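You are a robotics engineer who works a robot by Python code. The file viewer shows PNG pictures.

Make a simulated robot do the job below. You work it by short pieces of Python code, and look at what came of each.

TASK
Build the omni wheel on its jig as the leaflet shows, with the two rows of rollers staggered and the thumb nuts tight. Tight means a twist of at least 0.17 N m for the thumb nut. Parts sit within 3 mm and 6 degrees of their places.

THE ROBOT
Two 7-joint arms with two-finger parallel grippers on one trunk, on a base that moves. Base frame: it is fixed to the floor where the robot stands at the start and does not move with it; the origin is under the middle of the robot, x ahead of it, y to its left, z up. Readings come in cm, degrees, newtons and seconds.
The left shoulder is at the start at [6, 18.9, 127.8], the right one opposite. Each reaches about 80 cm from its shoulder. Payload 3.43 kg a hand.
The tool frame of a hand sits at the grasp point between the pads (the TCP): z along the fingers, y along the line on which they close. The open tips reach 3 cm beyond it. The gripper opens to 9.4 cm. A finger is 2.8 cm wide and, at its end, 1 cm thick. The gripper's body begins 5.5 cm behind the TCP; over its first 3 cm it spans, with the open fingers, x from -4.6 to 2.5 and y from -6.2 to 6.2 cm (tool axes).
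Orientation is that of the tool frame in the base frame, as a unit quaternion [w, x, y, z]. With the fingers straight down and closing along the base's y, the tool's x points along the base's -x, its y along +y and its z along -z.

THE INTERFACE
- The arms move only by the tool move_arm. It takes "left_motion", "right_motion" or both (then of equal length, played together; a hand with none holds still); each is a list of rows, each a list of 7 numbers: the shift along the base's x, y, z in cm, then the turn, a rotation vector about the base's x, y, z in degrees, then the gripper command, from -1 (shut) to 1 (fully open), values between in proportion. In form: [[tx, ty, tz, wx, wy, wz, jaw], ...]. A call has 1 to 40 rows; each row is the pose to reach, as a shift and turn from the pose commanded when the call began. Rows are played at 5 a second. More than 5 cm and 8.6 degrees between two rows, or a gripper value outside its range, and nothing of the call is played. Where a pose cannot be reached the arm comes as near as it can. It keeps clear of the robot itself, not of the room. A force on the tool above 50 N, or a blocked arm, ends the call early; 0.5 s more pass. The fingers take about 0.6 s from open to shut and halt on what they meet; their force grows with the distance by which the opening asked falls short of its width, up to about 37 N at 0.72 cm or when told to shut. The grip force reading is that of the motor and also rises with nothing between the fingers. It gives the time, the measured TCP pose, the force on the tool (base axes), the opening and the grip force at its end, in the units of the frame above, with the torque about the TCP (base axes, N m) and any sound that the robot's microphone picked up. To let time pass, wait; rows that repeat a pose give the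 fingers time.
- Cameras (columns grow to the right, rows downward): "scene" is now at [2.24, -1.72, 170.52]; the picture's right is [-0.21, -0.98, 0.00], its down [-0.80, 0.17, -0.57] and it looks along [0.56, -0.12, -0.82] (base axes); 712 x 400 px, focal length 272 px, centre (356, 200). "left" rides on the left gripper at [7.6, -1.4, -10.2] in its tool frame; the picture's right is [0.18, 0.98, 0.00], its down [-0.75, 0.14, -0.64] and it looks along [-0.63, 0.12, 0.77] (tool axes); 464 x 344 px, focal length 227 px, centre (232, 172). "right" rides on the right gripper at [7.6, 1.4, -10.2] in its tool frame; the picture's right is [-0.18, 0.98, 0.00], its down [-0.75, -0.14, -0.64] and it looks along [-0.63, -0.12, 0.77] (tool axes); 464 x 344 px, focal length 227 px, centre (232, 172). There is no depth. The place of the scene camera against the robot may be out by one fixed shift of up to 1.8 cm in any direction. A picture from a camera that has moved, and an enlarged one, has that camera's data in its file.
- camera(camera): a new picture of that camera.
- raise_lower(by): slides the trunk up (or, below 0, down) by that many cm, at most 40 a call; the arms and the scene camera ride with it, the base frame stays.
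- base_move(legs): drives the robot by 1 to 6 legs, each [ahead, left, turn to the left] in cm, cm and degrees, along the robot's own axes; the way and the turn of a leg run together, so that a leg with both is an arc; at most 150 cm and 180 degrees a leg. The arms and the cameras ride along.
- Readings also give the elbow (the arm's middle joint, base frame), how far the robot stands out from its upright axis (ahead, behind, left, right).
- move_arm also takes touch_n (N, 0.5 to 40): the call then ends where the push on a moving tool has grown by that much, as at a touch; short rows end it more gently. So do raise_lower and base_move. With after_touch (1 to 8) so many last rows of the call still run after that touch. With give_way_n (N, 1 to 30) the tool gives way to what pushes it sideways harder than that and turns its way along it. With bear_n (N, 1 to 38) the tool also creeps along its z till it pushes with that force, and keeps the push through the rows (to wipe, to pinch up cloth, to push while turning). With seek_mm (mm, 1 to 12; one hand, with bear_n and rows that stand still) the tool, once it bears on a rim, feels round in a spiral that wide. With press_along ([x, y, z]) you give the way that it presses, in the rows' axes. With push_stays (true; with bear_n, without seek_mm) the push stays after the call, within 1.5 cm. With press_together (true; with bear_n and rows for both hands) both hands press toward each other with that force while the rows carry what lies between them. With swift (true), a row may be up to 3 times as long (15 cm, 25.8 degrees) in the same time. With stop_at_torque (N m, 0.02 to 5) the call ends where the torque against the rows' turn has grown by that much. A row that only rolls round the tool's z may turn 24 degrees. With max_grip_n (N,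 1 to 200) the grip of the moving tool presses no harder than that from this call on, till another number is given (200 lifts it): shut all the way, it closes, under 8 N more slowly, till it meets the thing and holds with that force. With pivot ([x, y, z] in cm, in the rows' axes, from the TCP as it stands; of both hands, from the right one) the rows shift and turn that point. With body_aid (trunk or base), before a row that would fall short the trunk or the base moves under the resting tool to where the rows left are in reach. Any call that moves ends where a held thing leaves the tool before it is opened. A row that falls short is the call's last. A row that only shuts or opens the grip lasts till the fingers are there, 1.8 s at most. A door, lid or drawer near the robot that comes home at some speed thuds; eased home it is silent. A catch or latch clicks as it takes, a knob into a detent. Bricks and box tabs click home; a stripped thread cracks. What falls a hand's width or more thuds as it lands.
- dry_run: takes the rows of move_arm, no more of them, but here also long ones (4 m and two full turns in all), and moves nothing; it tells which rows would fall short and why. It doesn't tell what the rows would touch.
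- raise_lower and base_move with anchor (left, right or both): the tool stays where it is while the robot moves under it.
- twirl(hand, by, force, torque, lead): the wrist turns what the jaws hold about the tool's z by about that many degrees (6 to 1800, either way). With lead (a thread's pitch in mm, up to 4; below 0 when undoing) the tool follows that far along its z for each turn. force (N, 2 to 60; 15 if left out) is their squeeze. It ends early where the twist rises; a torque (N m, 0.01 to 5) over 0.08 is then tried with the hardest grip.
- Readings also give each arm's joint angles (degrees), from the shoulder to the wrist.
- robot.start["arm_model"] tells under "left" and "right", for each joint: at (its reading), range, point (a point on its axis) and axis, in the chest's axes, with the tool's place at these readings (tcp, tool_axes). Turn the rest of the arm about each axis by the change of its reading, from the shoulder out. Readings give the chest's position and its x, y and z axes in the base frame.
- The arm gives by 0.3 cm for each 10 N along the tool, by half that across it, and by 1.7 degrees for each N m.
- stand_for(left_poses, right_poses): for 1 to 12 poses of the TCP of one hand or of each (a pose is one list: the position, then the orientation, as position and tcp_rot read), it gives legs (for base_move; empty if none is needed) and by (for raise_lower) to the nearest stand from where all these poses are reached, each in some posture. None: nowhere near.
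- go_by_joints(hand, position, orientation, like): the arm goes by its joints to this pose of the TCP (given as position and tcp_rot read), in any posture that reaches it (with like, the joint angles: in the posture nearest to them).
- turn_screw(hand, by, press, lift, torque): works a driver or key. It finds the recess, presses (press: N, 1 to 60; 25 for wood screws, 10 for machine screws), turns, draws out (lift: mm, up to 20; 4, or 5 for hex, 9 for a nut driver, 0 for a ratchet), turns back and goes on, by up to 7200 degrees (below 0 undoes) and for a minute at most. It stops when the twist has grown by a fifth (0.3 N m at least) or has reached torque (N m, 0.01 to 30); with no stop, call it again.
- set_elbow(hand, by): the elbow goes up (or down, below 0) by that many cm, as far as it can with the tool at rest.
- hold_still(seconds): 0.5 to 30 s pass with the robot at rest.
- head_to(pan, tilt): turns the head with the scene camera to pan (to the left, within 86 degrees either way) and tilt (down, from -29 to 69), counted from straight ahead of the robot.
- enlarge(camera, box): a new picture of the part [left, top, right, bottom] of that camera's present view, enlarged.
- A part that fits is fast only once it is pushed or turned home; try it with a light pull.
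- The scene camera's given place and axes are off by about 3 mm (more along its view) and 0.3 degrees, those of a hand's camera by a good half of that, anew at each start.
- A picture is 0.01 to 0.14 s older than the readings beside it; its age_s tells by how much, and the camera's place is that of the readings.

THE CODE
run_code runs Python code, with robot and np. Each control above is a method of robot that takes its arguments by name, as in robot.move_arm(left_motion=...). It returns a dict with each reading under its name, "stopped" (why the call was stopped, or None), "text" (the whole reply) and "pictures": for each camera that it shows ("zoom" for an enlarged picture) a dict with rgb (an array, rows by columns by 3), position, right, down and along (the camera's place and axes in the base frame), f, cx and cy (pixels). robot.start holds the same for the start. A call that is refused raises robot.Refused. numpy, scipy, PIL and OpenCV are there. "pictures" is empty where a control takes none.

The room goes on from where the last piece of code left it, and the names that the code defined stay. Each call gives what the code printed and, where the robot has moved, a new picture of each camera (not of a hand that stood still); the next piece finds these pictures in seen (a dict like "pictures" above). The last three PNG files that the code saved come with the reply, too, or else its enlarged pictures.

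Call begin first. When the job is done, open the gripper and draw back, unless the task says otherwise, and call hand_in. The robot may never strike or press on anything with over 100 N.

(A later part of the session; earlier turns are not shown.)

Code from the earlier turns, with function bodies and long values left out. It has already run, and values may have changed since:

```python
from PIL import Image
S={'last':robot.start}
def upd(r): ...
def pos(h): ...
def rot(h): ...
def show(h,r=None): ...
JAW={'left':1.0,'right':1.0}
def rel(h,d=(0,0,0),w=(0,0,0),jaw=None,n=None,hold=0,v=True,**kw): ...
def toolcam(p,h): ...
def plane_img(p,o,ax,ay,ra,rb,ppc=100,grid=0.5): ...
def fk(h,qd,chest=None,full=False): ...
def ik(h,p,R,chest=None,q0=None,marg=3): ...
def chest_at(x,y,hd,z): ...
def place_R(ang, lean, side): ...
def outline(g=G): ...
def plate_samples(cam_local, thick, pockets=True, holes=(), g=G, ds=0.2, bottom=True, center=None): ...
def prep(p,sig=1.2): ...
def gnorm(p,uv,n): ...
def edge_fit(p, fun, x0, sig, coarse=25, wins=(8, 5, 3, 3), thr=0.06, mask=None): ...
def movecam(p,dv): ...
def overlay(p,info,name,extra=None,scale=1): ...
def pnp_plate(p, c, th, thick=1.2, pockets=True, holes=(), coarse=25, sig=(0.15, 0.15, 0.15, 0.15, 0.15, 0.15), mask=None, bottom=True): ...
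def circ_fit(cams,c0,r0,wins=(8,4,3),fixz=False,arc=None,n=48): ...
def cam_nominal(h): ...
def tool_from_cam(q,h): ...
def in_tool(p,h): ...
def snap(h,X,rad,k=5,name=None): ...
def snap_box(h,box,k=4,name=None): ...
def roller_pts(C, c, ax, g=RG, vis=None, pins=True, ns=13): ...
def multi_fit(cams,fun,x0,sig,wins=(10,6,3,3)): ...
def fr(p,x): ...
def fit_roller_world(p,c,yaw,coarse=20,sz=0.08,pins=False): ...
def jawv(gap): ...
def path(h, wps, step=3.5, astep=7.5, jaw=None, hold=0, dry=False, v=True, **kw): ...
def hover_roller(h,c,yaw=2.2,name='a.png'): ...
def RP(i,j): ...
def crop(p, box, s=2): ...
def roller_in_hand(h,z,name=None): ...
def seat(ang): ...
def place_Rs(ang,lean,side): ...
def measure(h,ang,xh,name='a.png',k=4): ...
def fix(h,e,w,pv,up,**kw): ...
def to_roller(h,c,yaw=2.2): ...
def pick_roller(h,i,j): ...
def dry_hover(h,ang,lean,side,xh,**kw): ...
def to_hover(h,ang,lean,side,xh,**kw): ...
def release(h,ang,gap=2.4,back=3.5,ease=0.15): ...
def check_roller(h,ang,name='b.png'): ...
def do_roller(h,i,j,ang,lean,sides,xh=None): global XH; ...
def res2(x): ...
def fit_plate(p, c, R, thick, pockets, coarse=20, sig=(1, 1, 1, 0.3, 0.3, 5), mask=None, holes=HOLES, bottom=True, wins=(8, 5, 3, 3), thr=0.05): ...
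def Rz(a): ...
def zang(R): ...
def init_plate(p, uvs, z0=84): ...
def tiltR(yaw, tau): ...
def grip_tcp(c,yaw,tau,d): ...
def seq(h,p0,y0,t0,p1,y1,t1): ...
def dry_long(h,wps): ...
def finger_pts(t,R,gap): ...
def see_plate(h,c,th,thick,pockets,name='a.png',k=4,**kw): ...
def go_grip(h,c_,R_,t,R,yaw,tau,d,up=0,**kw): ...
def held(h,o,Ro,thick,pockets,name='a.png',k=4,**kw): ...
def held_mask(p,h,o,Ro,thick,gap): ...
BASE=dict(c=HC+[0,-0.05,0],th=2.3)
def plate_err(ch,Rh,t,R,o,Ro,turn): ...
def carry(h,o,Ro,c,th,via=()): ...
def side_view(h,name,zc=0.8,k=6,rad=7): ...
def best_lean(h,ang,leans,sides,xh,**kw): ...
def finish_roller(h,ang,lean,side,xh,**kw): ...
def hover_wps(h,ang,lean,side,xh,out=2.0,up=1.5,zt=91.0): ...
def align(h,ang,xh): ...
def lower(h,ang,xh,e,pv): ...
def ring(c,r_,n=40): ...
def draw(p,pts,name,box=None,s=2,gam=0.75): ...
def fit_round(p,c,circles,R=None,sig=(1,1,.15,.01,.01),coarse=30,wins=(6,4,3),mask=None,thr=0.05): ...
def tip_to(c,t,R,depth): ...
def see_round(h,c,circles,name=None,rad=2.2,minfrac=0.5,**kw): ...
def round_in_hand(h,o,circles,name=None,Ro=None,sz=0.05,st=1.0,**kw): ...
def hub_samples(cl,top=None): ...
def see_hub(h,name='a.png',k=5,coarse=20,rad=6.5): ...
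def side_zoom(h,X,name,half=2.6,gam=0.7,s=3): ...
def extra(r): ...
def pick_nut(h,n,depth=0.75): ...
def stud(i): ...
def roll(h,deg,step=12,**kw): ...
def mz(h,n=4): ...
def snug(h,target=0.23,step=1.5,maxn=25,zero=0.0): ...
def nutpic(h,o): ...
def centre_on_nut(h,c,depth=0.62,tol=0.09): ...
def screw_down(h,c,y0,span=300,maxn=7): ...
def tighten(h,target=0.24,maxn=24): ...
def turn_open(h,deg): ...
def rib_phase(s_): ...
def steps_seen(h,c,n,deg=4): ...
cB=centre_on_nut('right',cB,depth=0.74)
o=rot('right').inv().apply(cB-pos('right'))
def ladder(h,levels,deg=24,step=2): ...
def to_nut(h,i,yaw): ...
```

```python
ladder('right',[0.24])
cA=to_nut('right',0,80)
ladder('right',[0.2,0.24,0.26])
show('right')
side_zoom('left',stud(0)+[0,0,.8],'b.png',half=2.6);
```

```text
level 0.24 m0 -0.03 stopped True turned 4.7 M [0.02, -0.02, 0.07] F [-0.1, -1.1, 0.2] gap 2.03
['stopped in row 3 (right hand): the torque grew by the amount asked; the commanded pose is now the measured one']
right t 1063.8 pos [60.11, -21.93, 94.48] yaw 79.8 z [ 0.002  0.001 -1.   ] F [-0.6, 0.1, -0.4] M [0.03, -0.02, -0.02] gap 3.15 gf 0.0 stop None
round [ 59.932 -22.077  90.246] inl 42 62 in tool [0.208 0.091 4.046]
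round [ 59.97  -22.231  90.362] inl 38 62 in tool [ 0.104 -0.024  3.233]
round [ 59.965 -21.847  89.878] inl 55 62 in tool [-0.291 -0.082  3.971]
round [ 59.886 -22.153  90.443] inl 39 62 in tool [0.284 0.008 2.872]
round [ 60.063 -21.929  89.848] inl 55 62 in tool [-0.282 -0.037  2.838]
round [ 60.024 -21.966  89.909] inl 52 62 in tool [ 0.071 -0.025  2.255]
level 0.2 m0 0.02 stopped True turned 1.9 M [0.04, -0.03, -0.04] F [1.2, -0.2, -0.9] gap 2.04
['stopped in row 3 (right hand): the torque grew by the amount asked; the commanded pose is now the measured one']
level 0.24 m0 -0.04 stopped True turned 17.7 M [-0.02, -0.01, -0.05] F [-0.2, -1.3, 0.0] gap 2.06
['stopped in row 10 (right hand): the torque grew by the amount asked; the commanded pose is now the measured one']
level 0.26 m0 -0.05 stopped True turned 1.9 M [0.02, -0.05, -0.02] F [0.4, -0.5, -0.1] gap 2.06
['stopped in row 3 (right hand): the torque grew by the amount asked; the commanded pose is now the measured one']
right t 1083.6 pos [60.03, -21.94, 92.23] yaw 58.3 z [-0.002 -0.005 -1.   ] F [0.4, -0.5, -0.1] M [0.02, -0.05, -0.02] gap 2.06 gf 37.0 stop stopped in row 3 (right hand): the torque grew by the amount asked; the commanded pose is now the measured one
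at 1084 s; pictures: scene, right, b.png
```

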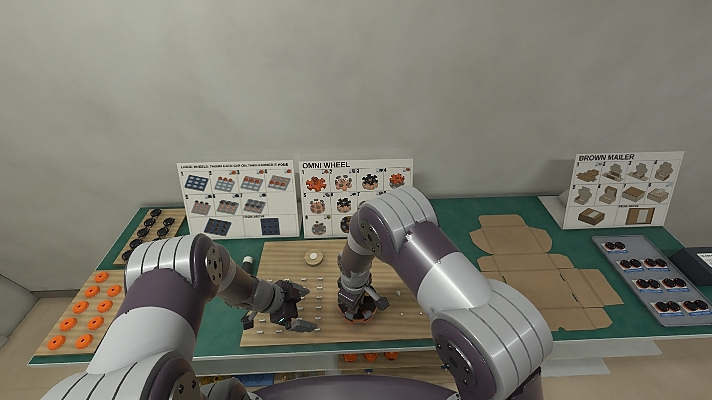

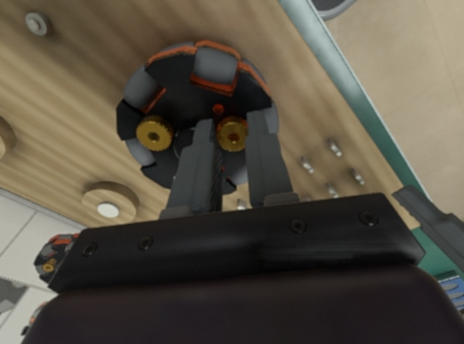

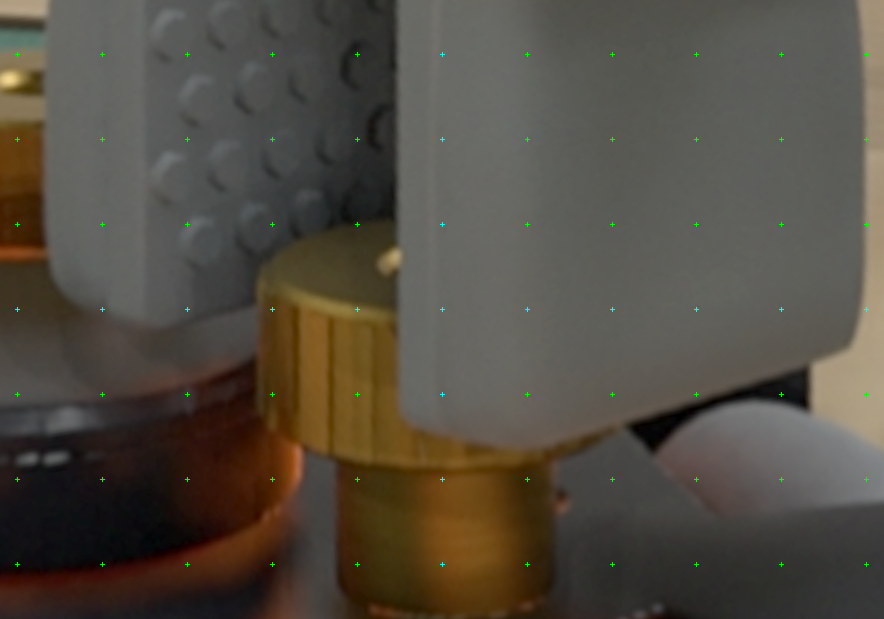

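```python
rel('right',jaw=jawv(3.2),hold=3)
rel('right',[0,0,3],n=2,hold=1,v=False)
path('right',seq('right',pos('right'),58,0,np.array([66,-24,101.]),0,0),hold=3)
snap('right',BASE['c']+[0,0,2.8],8,4,'a.png')
side_zoom('left',BASE['c']+[0,0,1.5],'b.png',half=6.5)
Image.open('b.png').resize((1105,773)).save('b.png')
z=robot.enlarge(camera='scene',box=[295,152,420,242])['pictures']['zoom'];print(z['rgb'].shape)
Image.fromarray(z['rgb']).resize((1125,810),Image.LANCZOS).save('c.png')
```

```text
right t 1084.5 pos [60.11, -21.8, 92.3] yaw 58.3 z [-0.002 -0.008 -1.   ] F [-0.1, 0.1, 0.1] M [-0.01, 0.0, -0.01] gap 3.17 gf 0.1 stop None
right t 1087.9 pos [66.06, -24.19, 100.92] yaw 0.1 z [-0.002 -0.    -1.   ] F [-0.2, -0.1, 0.0] M [0.02, -0.02, 0.01] gap 3.17 gf 0.1 stop None
(400, 712, 3)
at 1088 s; pictures: scene, right, a.png, b.png, c.png
```

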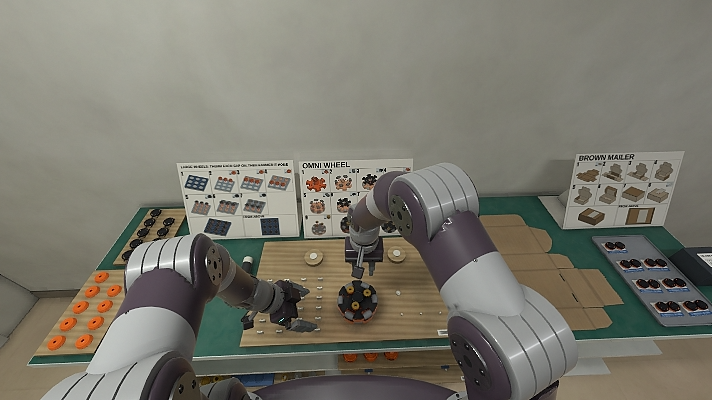

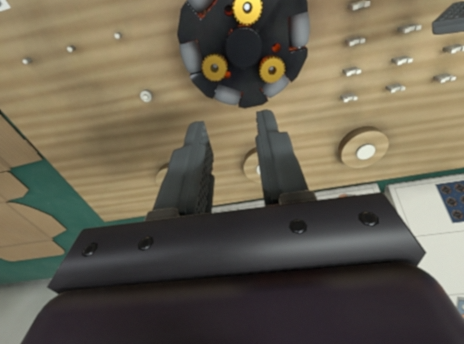

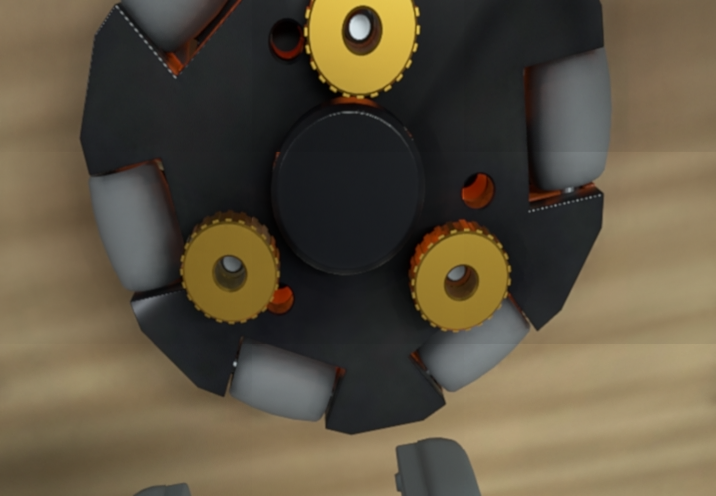

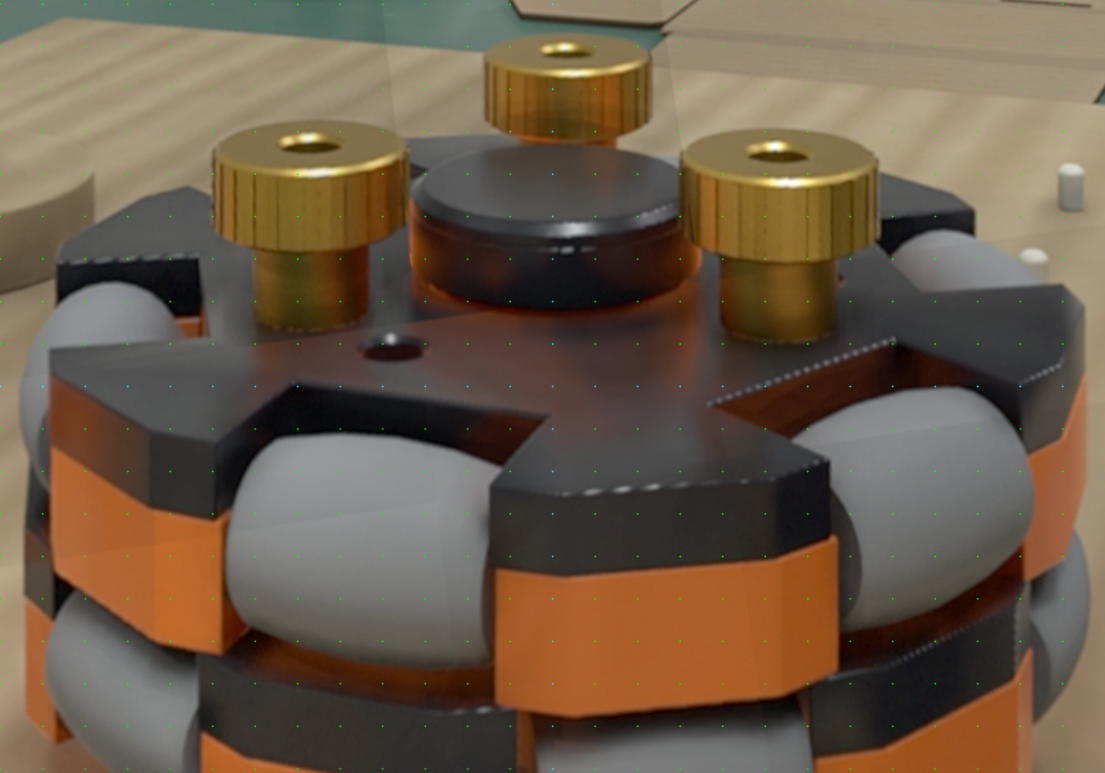

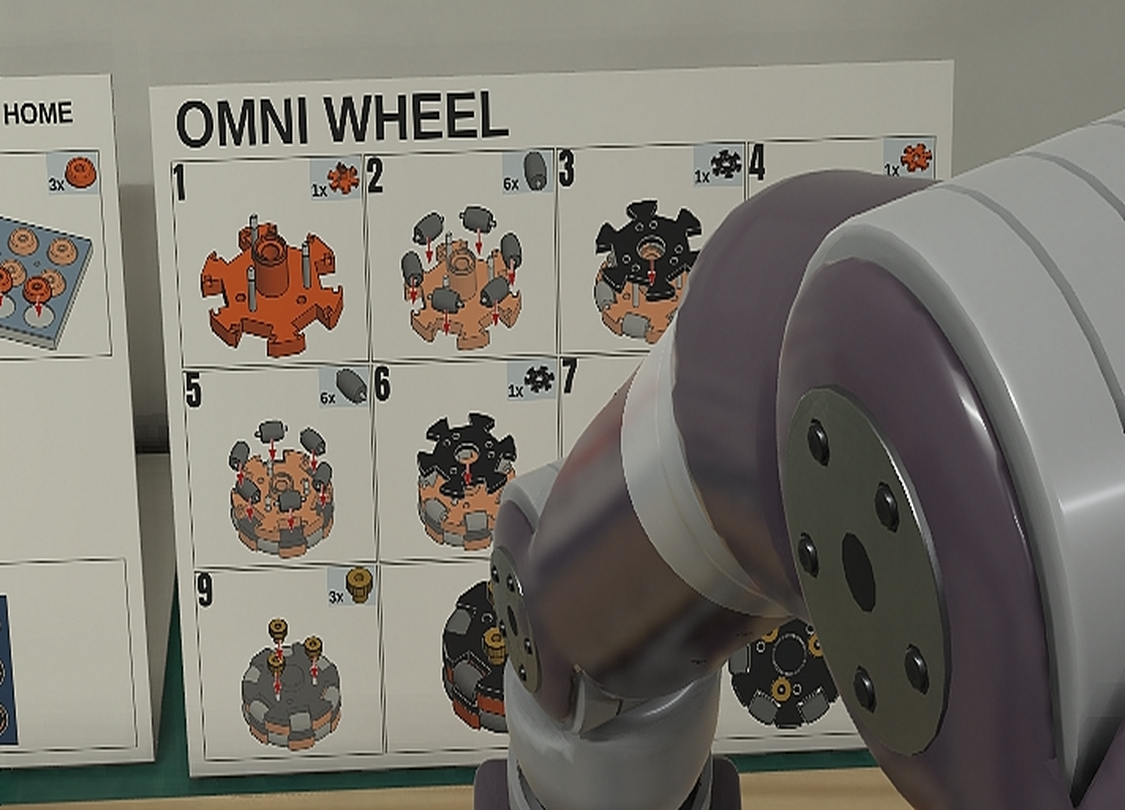

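```python
path('left',[(pos('left')+[-1,4,10],None)],hold=1)
p0=pos('right')
path('right',[(np.array([64,-36,103.]),tiltR(0,0))],jaw=1.0,hold=1)
wp=seq('right',pos('right'),0,0,np.array([62,-39,96.]),90,-25)
print(path('right',wp,hold=2,dry=True))
path('right',wp,hold=2)
side_zoom('right',BASE['c']+[0,0,1.5],'b.png',half=7)
Image.open('b.png').resize((1190,833)).save('b.png')
z=robot.enlarge(camera='scene',box=[295,152,420,242])['pictures']['zoom']
Image.fromarray(z['rgb']).resize((1424,800),Image.LANCZOS).save('c.png')
```

```text
left t 1090.0 pos [56.98, -3.48, 102.79] yaw -72.0 z [ 0.165 -0.52  -0.838] F [0.1, -0.1, -0.1] M [0.02, 0.04, 0.04] gap 9.33 gf 0.0 stop None
right t 1091.5 pos [63.86, -36.01, 102.98] yaw -0.2 z [-0.002  0.002 -1.   ] F [0.4, 0.3, 0.4] M [0.02, -0.04, 0.02] gap 9.37 gf 0.2 stop None
every row is in reach
right t 1095.7 pos [62.15, -39.02, 96.09] yaw 90.0 z [-0.001  0.426 -0.905] F [0.2, -0.1, -0.7] M [0.01, -0.07, 0.01] gap 9.37 gf 0.0 stop None
at 1096 s; pictures: scene, right, left, b.png, c.png
```

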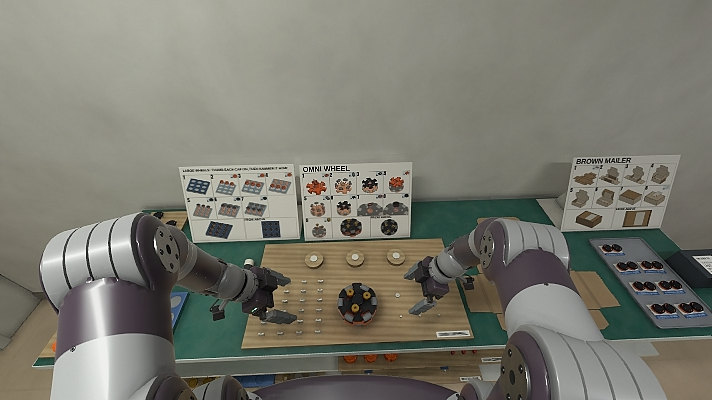

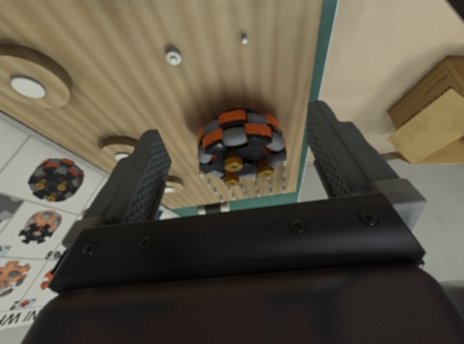

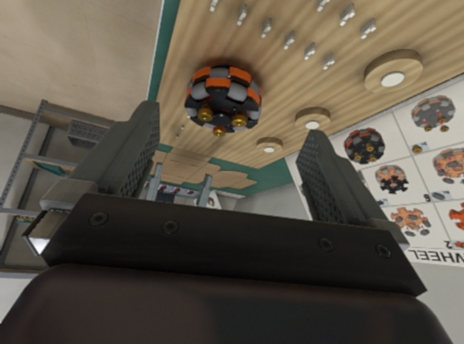

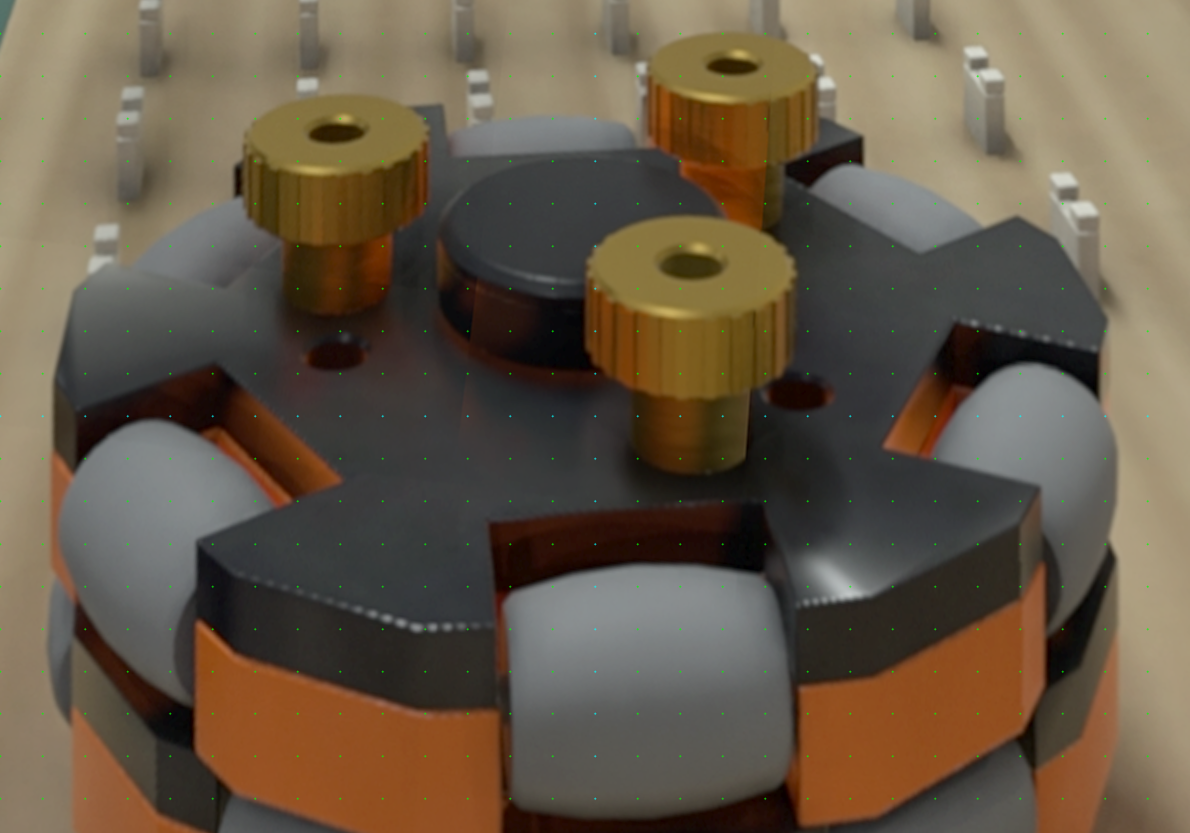

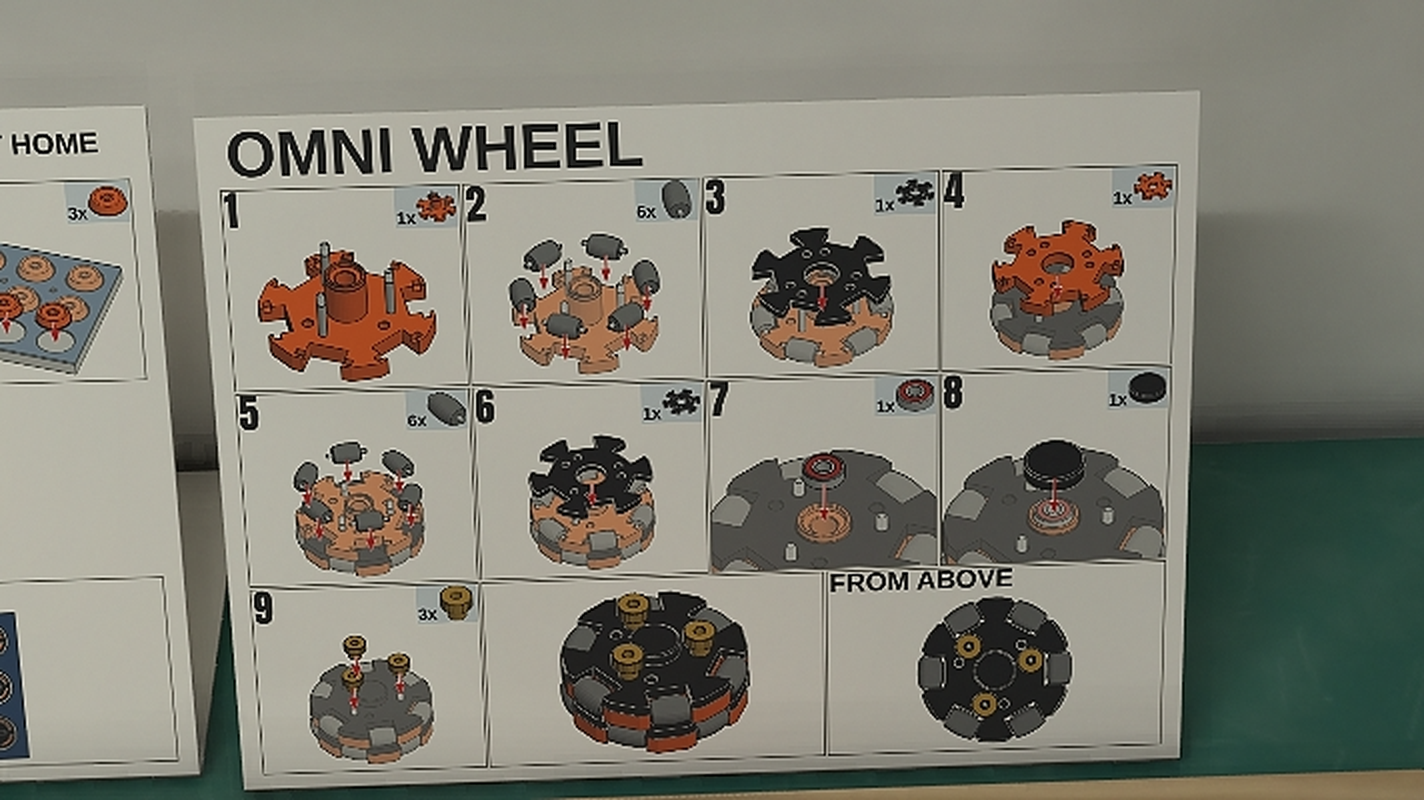

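```python
path('right',[(pos('right')+[-2,-5,9],None)],hold=2)
upd(robot.hold_still(seconds=2));show('left');show('right')
z=robot.enlarge(camera='scene',box=[235,232,485,356])['pictures']['zoom']
Image.fromarray(z['rgb']).resize((1424,800),Image.LANCZOS).save('c.png')
z=robot.enlarge(camera='scene',box=[312,277,404,329])['pictures']['zoom']
Image.fromarray(z['rgb']).save('b.png')
```

```text
right t 1096.8 pos [60.26, -43.82, 105.07] yaw 90.0 z [ 0.001  0.426 -0.905] F [-0.4, 0.4, 0.5] M [0.0, 0.02, -0.03] gap 9.37 gf 0.1 stop None
left t 1098.8 pos [57.02, -3.52, 102.83] yaw -72.0 z [ 0.165 -0.52  -0.838] F [-0.2, -1.1, -0.3] M [-0.03, 0.0, 0.02] gap 9.33 gf 0.0 stop None
right t 1098.8 pos [60.28, -43.82, 105.07] yaw 90.0 z [ 0.     0.428 -0.904] F [0.4, -0.2, 0.9] M [0.01, -0.01, 0.01] gap 9.37 gf 0.0 stop None
at 1099 s; pictures: scene, right, c.png, b.png
```

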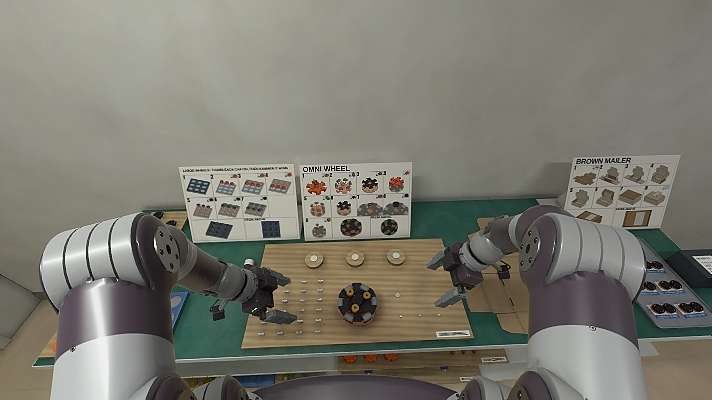

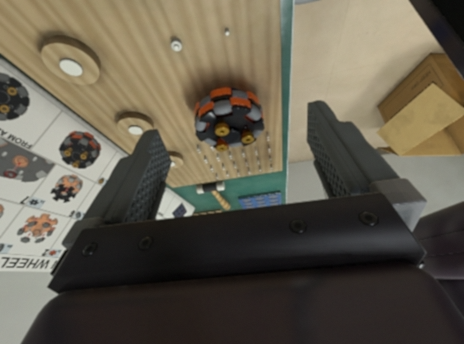

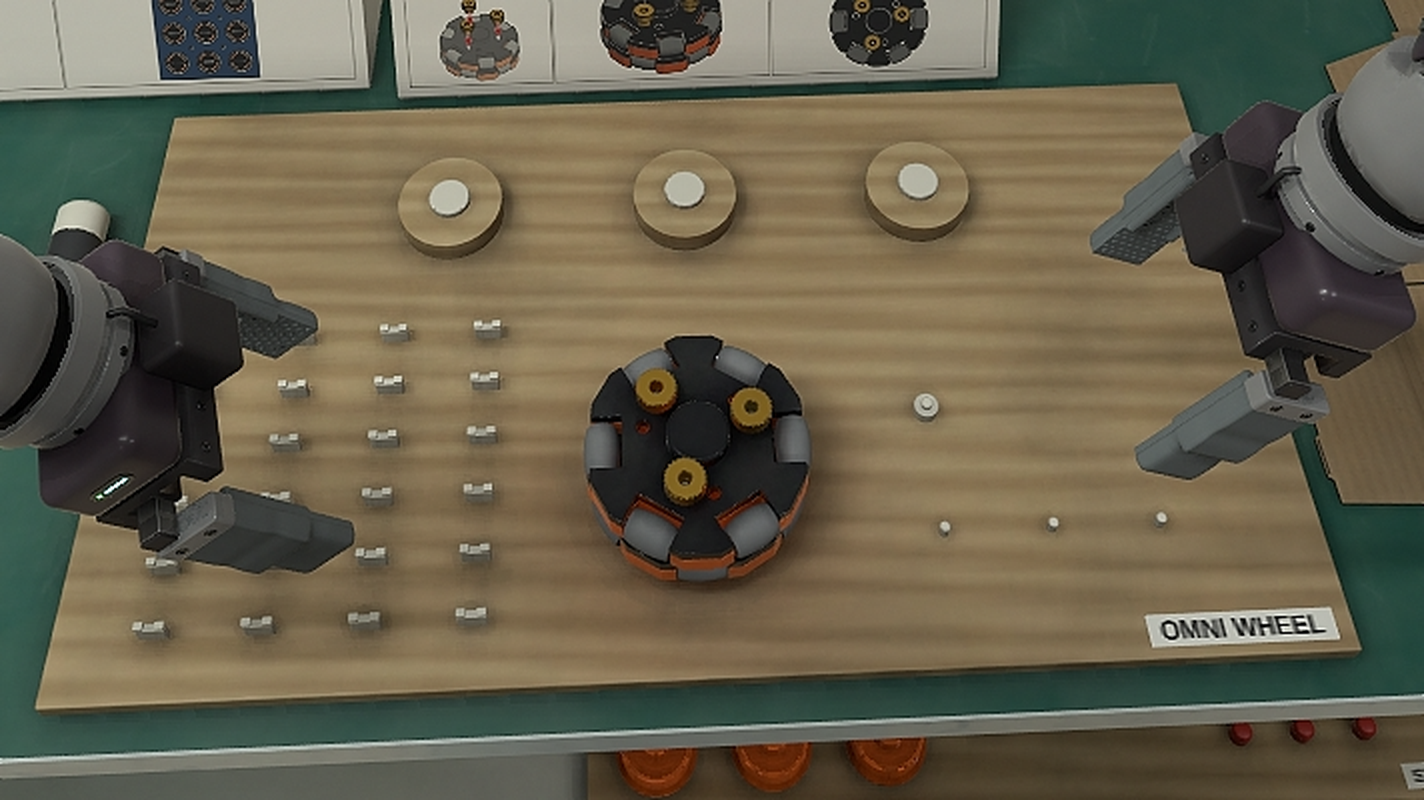

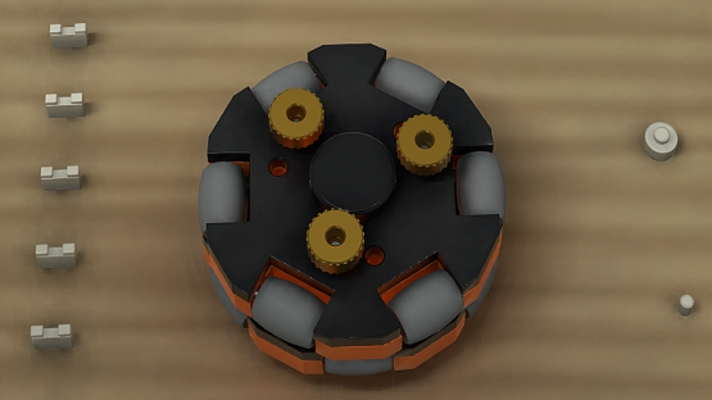

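Request:
hand_in()

```text
Handed in.
```

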